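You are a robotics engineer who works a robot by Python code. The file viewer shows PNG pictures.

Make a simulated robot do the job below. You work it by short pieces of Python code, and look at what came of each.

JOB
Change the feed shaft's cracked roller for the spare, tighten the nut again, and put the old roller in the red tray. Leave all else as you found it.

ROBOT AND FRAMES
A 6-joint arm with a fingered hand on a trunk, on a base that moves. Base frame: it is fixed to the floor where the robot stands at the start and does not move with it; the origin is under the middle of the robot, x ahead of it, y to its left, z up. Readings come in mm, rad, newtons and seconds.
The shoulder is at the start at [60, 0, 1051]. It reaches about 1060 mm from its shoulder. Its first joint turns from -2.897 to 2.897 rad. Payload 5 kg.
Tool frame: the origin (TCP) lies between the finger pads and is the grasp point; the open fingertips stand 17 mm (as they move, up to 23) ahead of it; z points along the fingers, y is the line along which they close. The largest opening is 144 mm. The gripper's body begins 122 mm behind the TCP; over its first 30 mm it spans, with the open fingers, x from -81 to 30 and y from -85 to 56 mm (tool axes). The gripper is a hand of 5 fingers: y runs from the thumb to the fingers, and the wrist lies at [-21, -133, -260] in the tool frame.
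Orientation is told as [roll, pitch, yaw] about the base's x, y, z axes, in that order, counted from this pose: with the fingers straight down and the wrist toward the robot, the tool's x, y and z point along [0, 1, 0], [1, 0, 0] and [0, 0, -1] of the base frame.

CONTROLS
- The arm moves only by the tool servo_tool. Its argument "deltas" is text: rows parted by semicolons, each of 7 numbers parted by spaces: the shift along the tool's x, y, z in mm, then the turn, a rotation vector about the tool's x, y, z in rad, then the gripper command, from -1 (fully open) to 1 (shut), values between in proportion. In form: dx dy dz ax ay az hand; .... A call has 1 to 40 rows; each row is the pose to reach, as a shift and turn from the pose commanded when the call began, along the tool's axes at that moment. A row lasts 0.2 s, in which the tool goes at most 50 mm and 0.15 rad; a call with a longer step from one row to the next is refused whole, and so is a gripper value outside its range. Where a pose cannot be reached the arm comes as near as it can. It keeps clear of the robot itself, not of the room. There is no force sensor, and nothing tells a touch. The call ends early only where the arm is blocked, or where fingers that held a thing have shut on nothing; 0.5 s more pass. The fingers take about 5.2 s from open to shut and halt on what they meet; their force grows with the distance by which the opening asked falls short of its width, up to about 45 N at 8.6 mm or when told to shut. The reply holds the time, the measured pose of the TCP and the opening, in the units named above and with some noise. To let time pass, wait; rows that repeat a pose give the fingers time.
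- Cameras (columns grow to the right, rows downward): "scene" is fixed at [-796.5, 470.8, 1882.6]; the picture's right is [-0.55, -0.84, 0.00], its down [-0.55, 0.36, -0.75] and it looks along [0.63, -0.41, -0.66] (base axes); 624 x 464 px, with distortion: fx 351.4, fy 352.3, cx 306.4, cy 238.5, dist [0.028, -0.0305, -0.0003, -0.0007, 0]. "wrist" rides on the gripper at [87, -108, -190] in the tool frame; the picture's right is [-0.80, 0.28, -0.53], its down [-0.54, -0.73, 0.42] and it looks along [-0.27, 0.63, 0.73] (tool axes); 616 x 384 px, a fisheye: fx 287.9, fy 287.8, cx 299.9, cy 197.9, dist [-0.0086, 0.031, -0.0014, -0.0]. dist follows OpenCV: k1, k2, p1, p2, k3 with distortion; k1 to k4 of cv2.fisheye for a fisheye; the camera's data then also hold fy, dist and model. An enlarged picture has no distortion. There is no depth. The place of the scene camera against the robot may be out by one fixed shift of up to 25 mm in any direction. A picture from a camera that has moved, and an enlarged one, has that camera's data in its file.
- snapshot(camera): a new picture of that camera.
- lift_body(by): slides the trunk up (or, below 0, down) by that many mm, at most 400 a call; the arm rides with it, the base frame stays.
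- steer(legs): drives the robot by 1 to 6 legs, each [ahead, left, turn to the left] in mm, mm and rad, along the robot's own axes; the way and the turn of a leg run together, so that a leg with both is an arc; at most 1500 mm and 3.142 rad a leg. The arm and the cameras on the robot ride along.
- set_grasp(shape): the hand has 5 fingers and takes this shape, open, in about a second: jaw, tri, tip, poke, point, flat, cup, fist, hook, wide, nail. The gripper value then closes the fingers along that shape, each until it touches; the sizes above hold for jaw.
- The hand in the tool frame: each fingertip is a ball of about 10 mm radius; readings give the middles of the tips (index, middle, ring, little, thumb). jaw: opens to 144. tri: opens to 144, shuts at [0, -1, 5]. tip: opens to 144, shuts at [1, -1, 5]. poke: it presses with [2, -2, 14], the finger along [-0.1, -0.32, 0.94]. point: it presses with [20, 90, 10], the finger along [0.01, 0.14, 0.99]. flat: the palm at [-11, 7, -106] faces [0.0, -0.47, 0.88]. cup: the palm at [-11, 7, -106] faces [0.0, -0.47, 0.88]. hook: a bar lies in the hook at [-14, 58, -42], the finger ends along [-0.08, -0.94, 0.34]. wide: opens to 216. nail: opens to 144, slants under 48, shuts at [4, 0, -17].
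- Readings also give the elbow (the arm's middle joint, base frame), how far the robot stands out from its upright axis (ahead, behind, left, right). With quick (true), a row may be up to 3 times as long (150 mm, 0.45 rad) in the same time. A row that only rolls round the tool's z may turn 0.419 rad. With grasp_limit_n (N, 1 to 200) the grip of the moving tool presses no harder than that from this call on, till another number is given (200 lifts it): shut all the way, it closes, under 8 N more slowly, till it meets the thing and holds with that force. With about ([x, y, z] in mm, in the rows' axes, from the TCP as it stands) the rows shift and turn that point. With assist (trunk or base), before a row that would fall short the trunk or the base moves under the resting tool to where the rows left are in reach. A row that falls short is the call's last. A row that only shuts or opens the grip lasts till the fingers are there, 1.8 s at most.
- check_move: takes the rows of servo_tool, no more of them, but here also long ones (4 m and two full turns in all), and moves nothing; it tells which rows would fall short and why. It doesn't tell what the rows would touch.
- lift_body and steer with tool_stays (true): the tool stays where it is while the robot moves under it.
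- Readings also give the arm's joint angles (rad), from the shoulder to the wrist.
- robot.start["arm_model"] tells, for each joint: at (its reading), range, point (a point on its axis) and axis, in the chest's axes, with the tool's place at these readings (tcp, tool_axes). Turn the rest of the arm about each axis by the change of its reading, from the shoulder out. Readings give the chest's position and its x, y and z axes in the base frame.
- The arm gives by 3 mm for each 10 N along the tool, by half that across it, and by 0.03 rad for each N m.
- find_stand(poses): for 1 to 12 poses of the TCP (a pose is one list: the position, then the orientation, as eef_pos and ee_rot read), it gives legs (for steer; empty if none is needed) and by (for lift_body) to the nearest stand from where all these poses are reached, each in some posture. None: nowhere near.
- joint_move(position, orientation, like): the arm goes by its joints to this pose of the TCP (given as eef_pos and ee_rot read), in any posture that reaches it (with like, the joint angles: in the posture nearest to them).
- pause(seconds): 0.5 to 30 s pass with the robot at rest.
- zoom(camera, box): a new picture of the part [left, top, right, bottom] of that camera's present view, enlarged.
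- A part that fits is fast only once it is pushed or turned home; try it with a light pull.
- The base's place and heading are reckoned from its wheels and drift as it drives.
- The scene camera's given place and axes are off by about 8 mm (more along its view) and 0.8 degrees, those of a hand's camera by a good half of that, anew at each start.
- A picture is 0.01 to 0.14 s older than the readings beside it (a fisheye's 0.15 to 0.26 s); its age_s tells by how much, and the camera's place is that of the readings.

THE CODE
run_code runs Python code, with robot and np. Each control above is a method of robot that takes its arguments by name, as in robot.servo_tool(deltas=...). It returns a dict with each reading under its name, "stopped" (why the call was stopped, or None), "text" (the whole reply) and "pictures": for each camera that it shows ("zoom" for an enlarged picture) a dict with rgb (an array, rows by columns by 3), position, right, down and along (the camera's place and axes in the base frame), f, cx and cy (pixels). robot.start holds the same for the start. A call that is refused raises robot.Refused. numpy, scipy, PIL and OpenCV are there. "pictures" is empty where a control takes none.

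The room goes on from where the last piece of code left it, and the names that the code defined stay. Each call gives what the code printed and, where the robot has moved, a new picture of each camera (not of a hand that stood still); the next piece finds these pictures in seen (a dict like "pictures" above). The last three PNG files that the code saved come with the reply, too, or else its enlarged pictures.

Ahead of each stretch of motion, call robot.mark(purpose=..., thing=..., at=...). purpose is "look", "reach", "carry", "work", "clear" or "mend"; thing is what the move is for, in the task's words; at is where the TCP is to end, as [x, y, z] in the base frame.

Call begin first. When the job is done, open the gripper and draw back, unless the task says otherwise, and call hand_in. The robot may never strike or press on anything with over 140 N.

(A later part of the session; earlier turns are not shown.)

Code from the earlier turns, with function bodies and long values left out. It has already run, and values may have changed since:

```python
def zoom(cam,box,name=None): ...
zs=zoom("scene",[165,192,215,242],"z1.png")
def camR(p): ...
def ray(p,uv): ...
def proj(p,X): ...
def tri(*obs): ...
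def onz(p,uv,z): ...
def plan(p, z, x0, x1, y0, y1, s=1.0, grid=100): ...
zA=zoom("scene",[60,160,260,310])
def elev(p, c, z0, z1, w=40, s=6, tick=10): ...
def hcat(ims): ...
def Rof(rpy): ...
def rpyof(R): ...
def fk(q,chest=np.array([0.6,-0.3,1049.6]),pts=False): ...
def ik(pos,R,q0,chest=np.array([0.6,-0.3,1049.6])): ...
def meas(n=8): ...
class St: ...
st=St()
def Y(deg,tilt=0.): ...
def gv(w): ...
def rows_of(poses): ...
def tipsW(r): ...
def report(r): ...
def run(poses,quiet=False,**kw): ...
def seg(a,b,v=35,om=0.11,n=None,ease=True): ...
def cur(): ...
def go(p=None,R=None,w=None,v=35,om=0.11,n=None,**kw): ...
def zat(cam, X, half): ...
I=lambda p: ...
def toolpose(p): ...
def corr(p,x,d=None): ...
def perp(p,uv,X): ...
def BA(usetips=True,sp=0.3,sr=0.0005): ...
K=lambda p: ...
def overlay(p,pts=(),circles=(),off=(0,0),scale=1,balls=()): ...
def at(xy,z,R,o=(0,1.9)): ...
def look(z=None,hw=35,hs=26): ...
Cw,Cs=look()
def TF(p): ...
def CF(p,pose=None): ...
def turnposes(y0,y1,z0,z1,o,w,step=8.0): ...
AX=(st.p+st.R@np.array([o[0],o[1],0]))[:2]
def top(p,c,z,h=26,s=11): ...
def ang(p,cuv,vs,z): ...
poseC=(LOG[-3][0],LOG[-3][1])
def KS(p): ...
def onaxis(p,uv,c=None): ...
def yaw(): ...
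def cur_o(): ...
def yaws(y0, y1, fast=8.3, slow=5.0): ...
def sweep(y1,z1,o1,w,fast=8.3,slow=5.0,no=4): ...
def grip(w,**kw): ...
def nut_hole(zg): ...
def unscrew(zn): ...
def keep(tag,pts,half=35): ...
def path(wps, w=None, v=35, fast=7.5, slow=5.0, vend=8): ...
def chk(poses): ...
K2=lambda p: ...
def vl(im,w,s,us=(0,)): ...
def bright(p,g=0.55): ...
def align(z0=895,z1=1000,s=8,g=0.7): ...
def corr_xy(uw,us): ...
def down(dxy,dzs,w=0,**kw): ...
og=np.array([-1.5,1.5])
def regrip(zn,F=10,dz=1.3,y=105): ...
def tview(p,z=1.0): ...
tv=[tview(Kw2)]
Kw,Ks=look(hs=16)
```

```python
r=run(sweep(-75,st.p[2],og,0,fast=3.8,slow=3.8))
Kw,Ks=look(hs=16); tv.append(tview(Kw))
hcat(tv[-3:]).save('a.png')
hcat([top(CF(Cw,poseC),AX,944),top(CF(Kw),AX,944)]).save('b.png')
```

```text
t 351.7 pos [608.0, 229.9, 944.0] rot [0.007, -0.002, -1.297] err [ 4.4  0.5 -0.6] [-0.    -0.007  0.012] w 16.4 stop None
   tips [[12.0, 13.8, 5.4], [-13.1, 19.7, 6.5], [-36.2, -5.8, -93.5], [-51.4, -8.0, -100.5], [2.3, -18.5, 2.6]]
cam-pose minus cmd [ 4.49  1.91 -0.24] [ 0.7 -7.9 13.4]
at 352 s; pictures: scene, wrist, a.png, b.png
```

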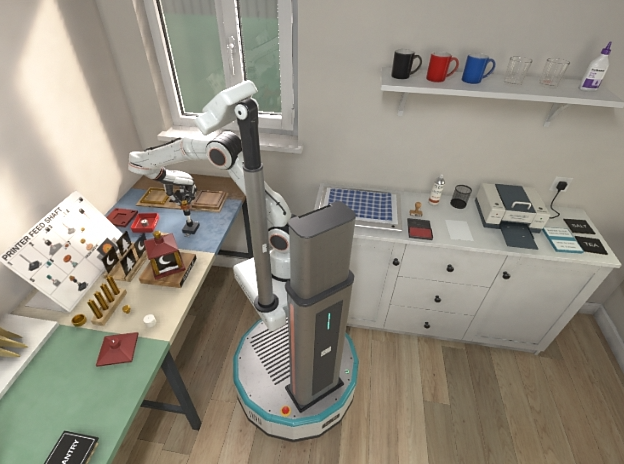

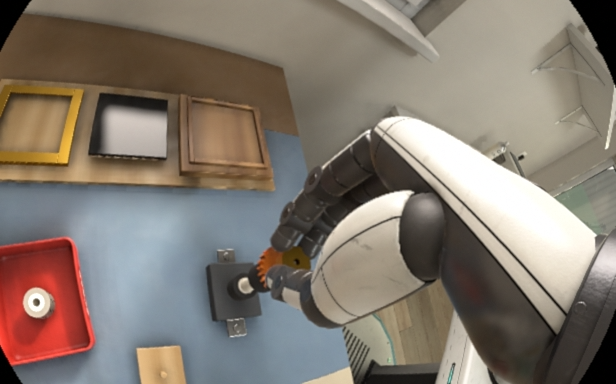

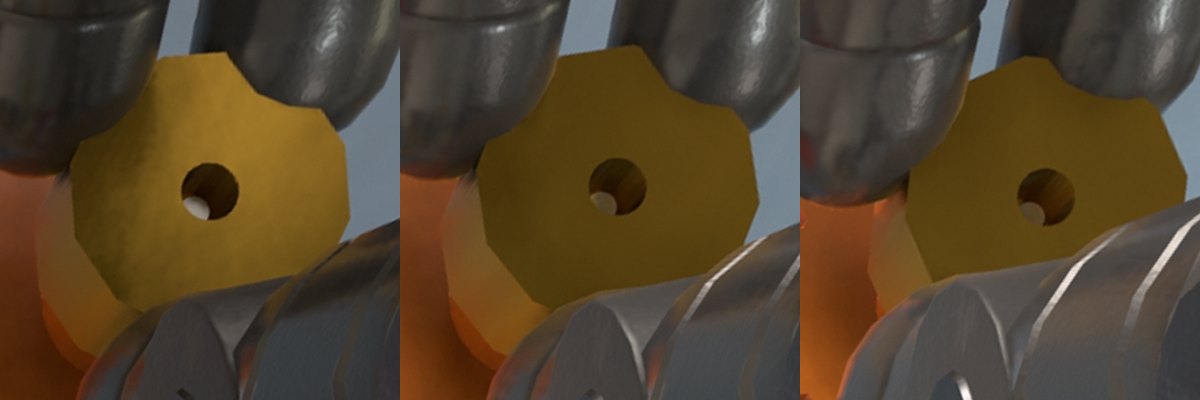

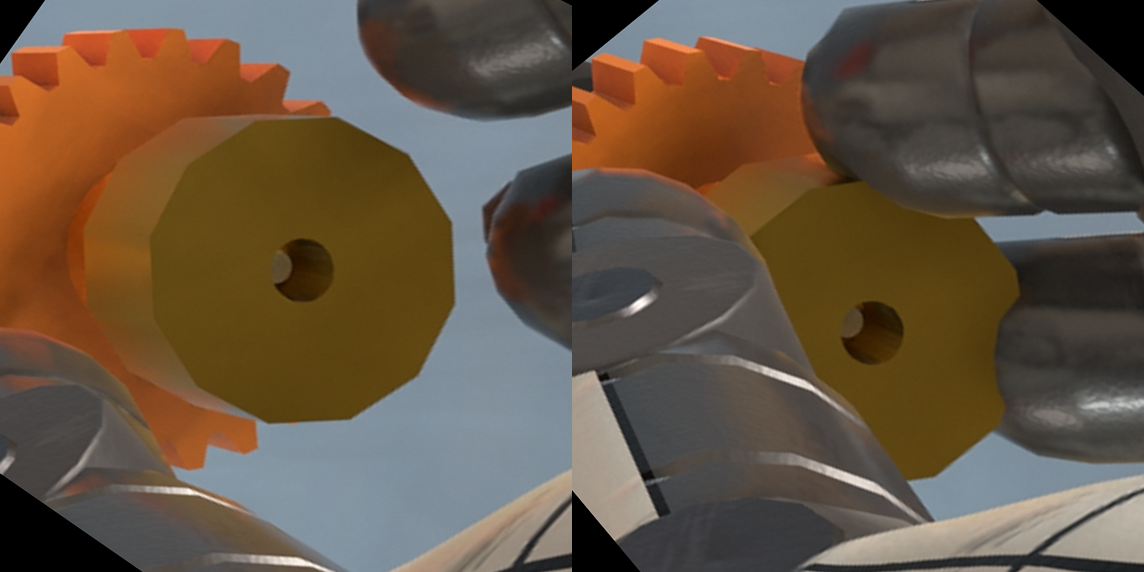

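```python
robot.mark(purpose="reach",thing="nut",at=list(at(AX,944.6,Y(-23),og)))
grip(38,quiet=True)
r=run(sweep(-23,944.6,og,38,slow=7))
Kw0,_=look(hs=16); t0_=top(CF(Kw0),AX,944,h=20,s=10)
robot.mark(purpose="work",thing="nut",at=list(at(AX,944.6,Y(-43),og)))
r=grip(0,grasp_limit_n=35)
r=run(sweep(-43,944.5,og,0,fast=3.5,slow=3.5))
Kw,Ks=look(hs=16)
hcat([top(CF(Cw,poseC),AX,944,h=20,s=10),t0_,top(CF(Kw),AX,944,h=20,s=10)]).save('b.png')
```

```text
t 355.1 pos [600.5, 230.1, 946.1] rot [-0.003, 0.004, -0.402] err [-1.3  0.6  1.5] [-0.001  0.005 -0.001] w 36.3 stop None
   tips [[11.7, 29.1, 6.2], [-12.5, 28.9, 6.2], [-36.3, -10.2, -79.4], [-52.5, -10.9, -87.8], [0.4, -30.2, 4.8]]
cam-pose minus cmd [-0.94  1.35  0.89] [ 1.3  4.3 -2.5]
t 356.6 pos [600.9, 230.6, 946.0] rot [-0.001, 0.002, -0.407] err [-0.9  1.1  1.4] [-0.     0.002 -0.006] w 17.0 stop None
   tips [[12.2, 18.1, 4.6], [-12.5, 19.6, 5.3], [-34.8, -10.5, -85.2], [-51.3, -10.5, -94.0], [1.3, -17.5, 3.2]]
t 358.1 pos [602.4, 230.7, 945.0] rot [0.006, -0.005, -0.742] err [-0.1  1.   0.5] [ 0.001 -0.008  0.009] w 16.0 stop None
   tips [[12.0, 15.9, 4.8], [-13.6, 20.0, 4.3], [-35.4, -6.4, -93.5], [-52.8, -7.5, -100.2], [-2.5, -16.7, 3.6]]
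cam-pose minus cmd [ 0.17  3.65 -0.33] [ 3.1 -7.5  8.5]
at 358 s; pictures: scene, wrist, b.png
```

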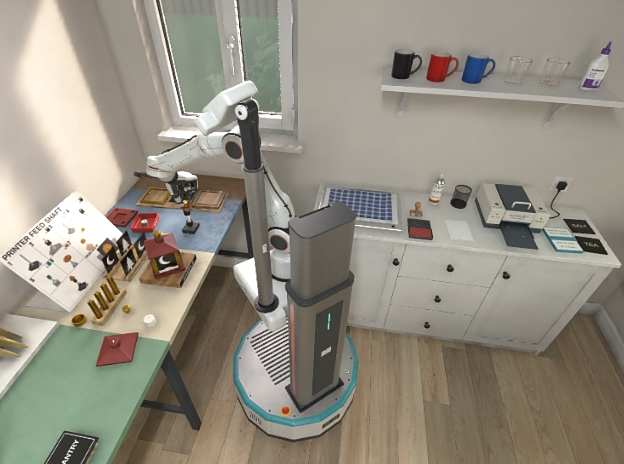

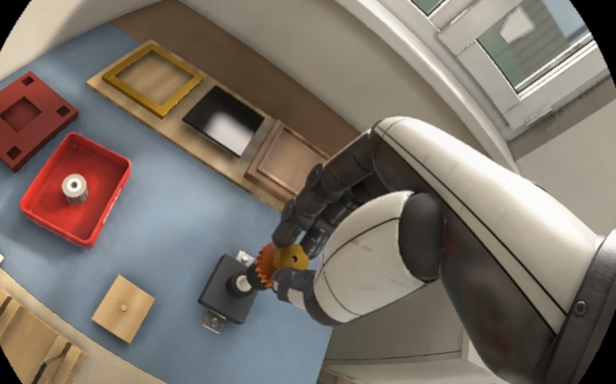

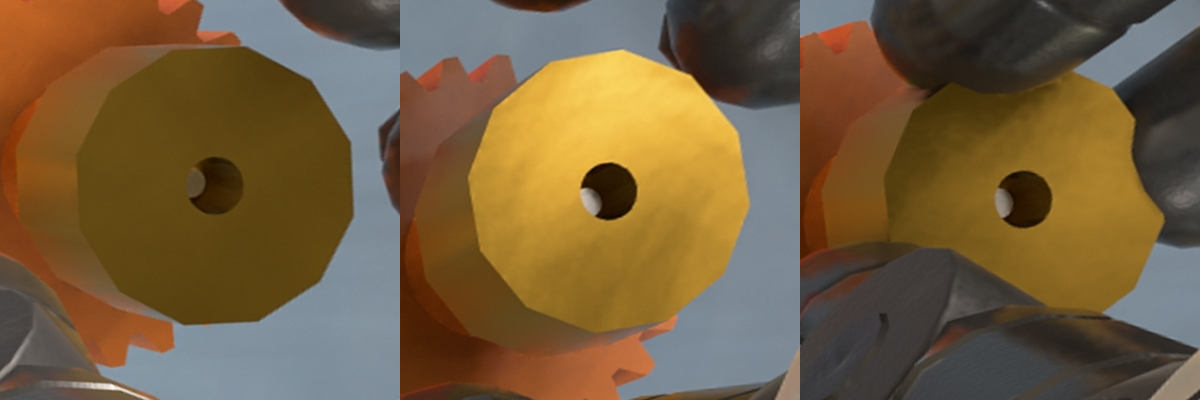

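```python
robot.mark(purpose="clear",thing="nut",at=[540,90,1050])
grip(42,quiet=True)
poses=path([(st.p+[0,0,45],-43),([575,170,1035],-28),([540,90,1050],-15)],w=110)
chk(poses); r=run(poses)
e1=zoom("scene",[165,192,215,242]); e2=zoom("scene",[60,160,260,310])
hcat([I(zs),I(e1)]).save('a.png'); hcat([I(zA),I(e2)]).save('b.png')
e3=zat('scene',[603,220,958],16)
hcat([elev(KS(Cs),AX,890,960,w=25,s=8),elev(KS(e3),AX,890,960,w=25,s=8),I(zat('wrist',[603,228,900],35))]).save('c.png')
```

```text
t 362.4 pos [539.4, 89.1, 1049.6] rot [0.002, -0.003, -0.265] err [-0.6 -0.9 -0.4] [ 0.001 -0.003 -0.003] w 112.8 stop None
   tips [[11.9, 65.8, 5.9], [-12.8, 65.1, 6.3], [-36.4, -10.0, -79.0], [-50.9, -11.1, -88.0], [-0.2, -66.2, 4.5]]
at 362 s; pictures: scene, wrist, a.png, b.png, c.png
```

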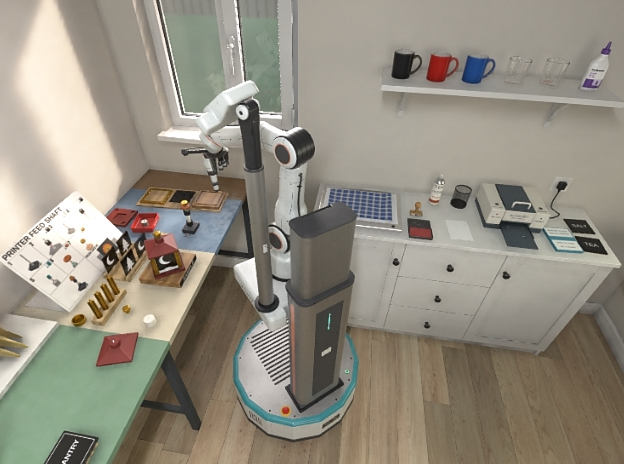

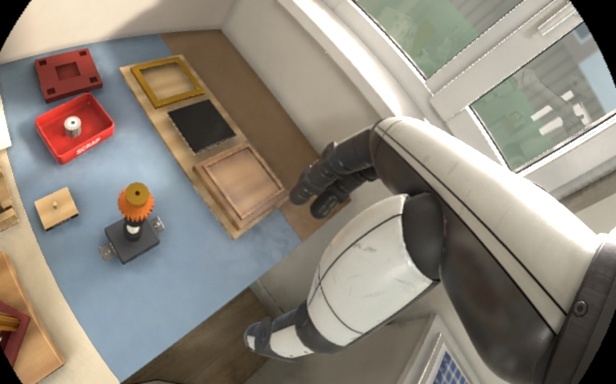

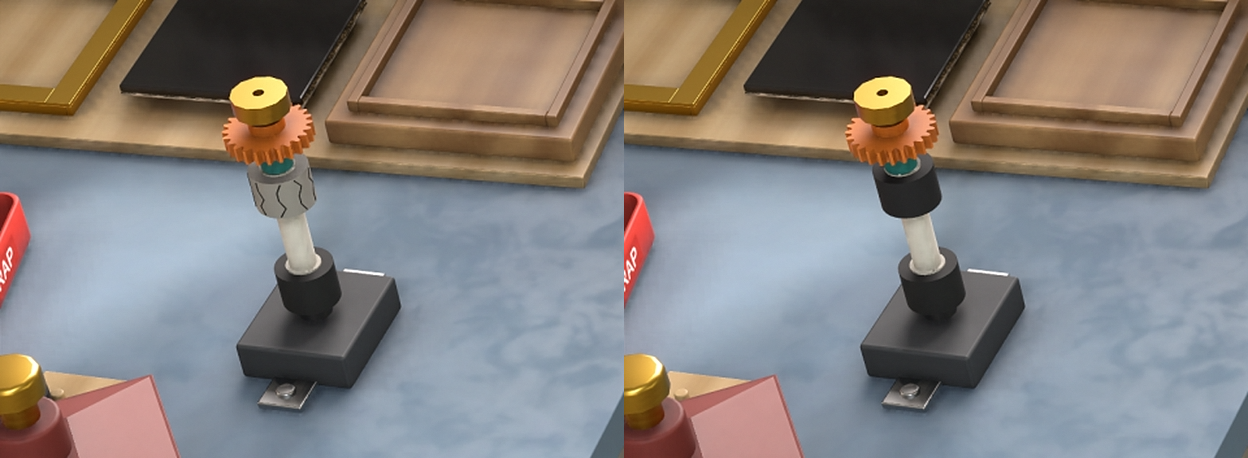

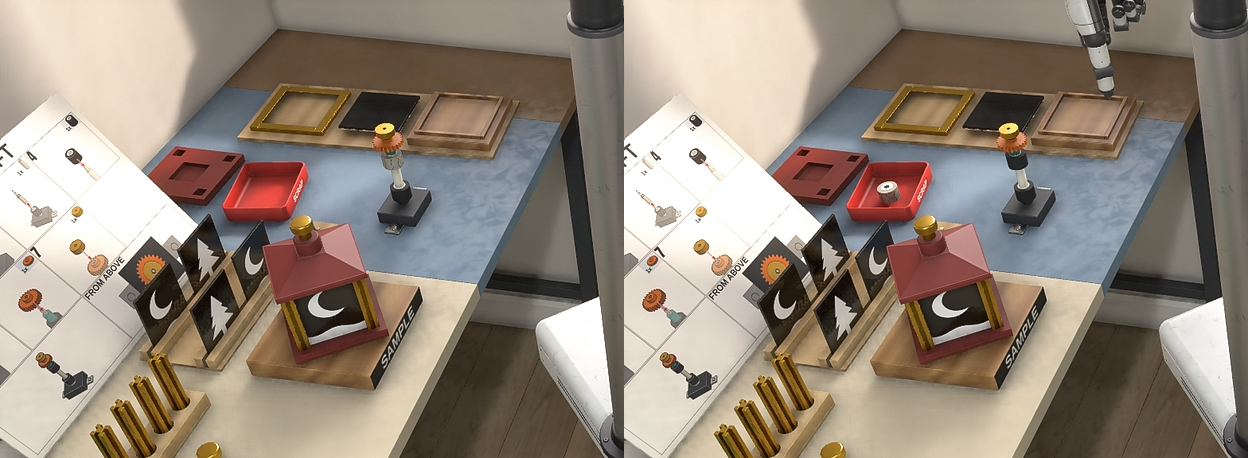

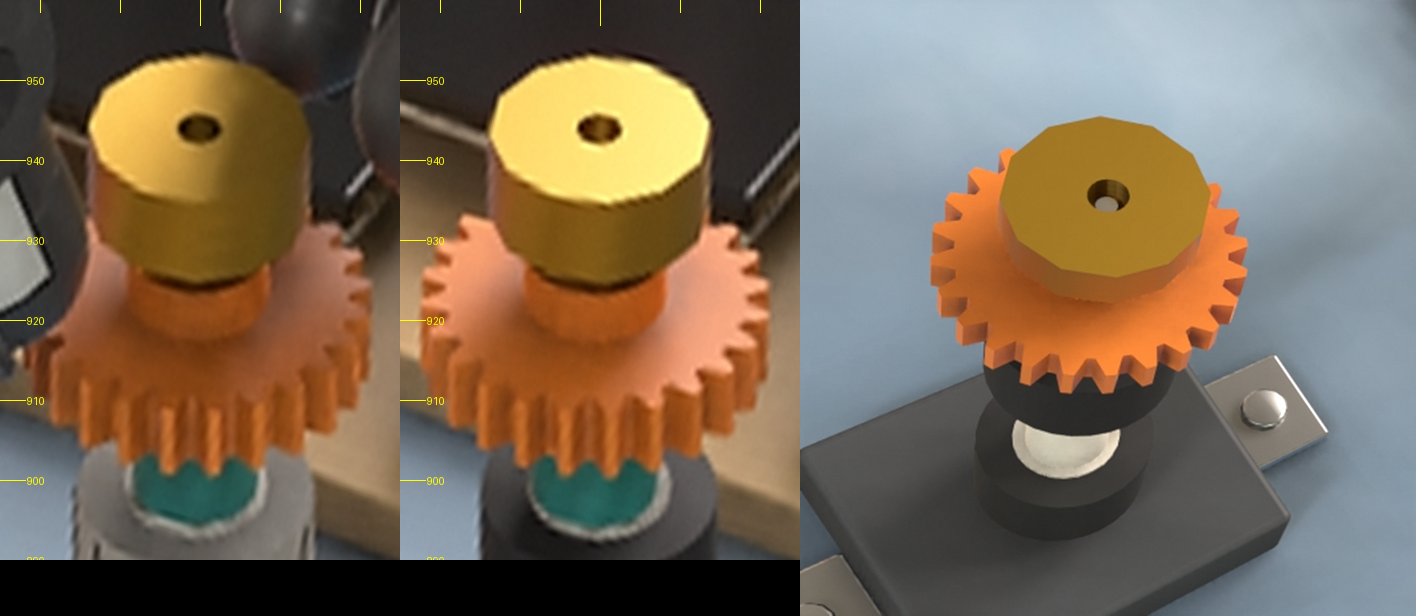

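Request:
hand_in()

```text
Handed in.
```

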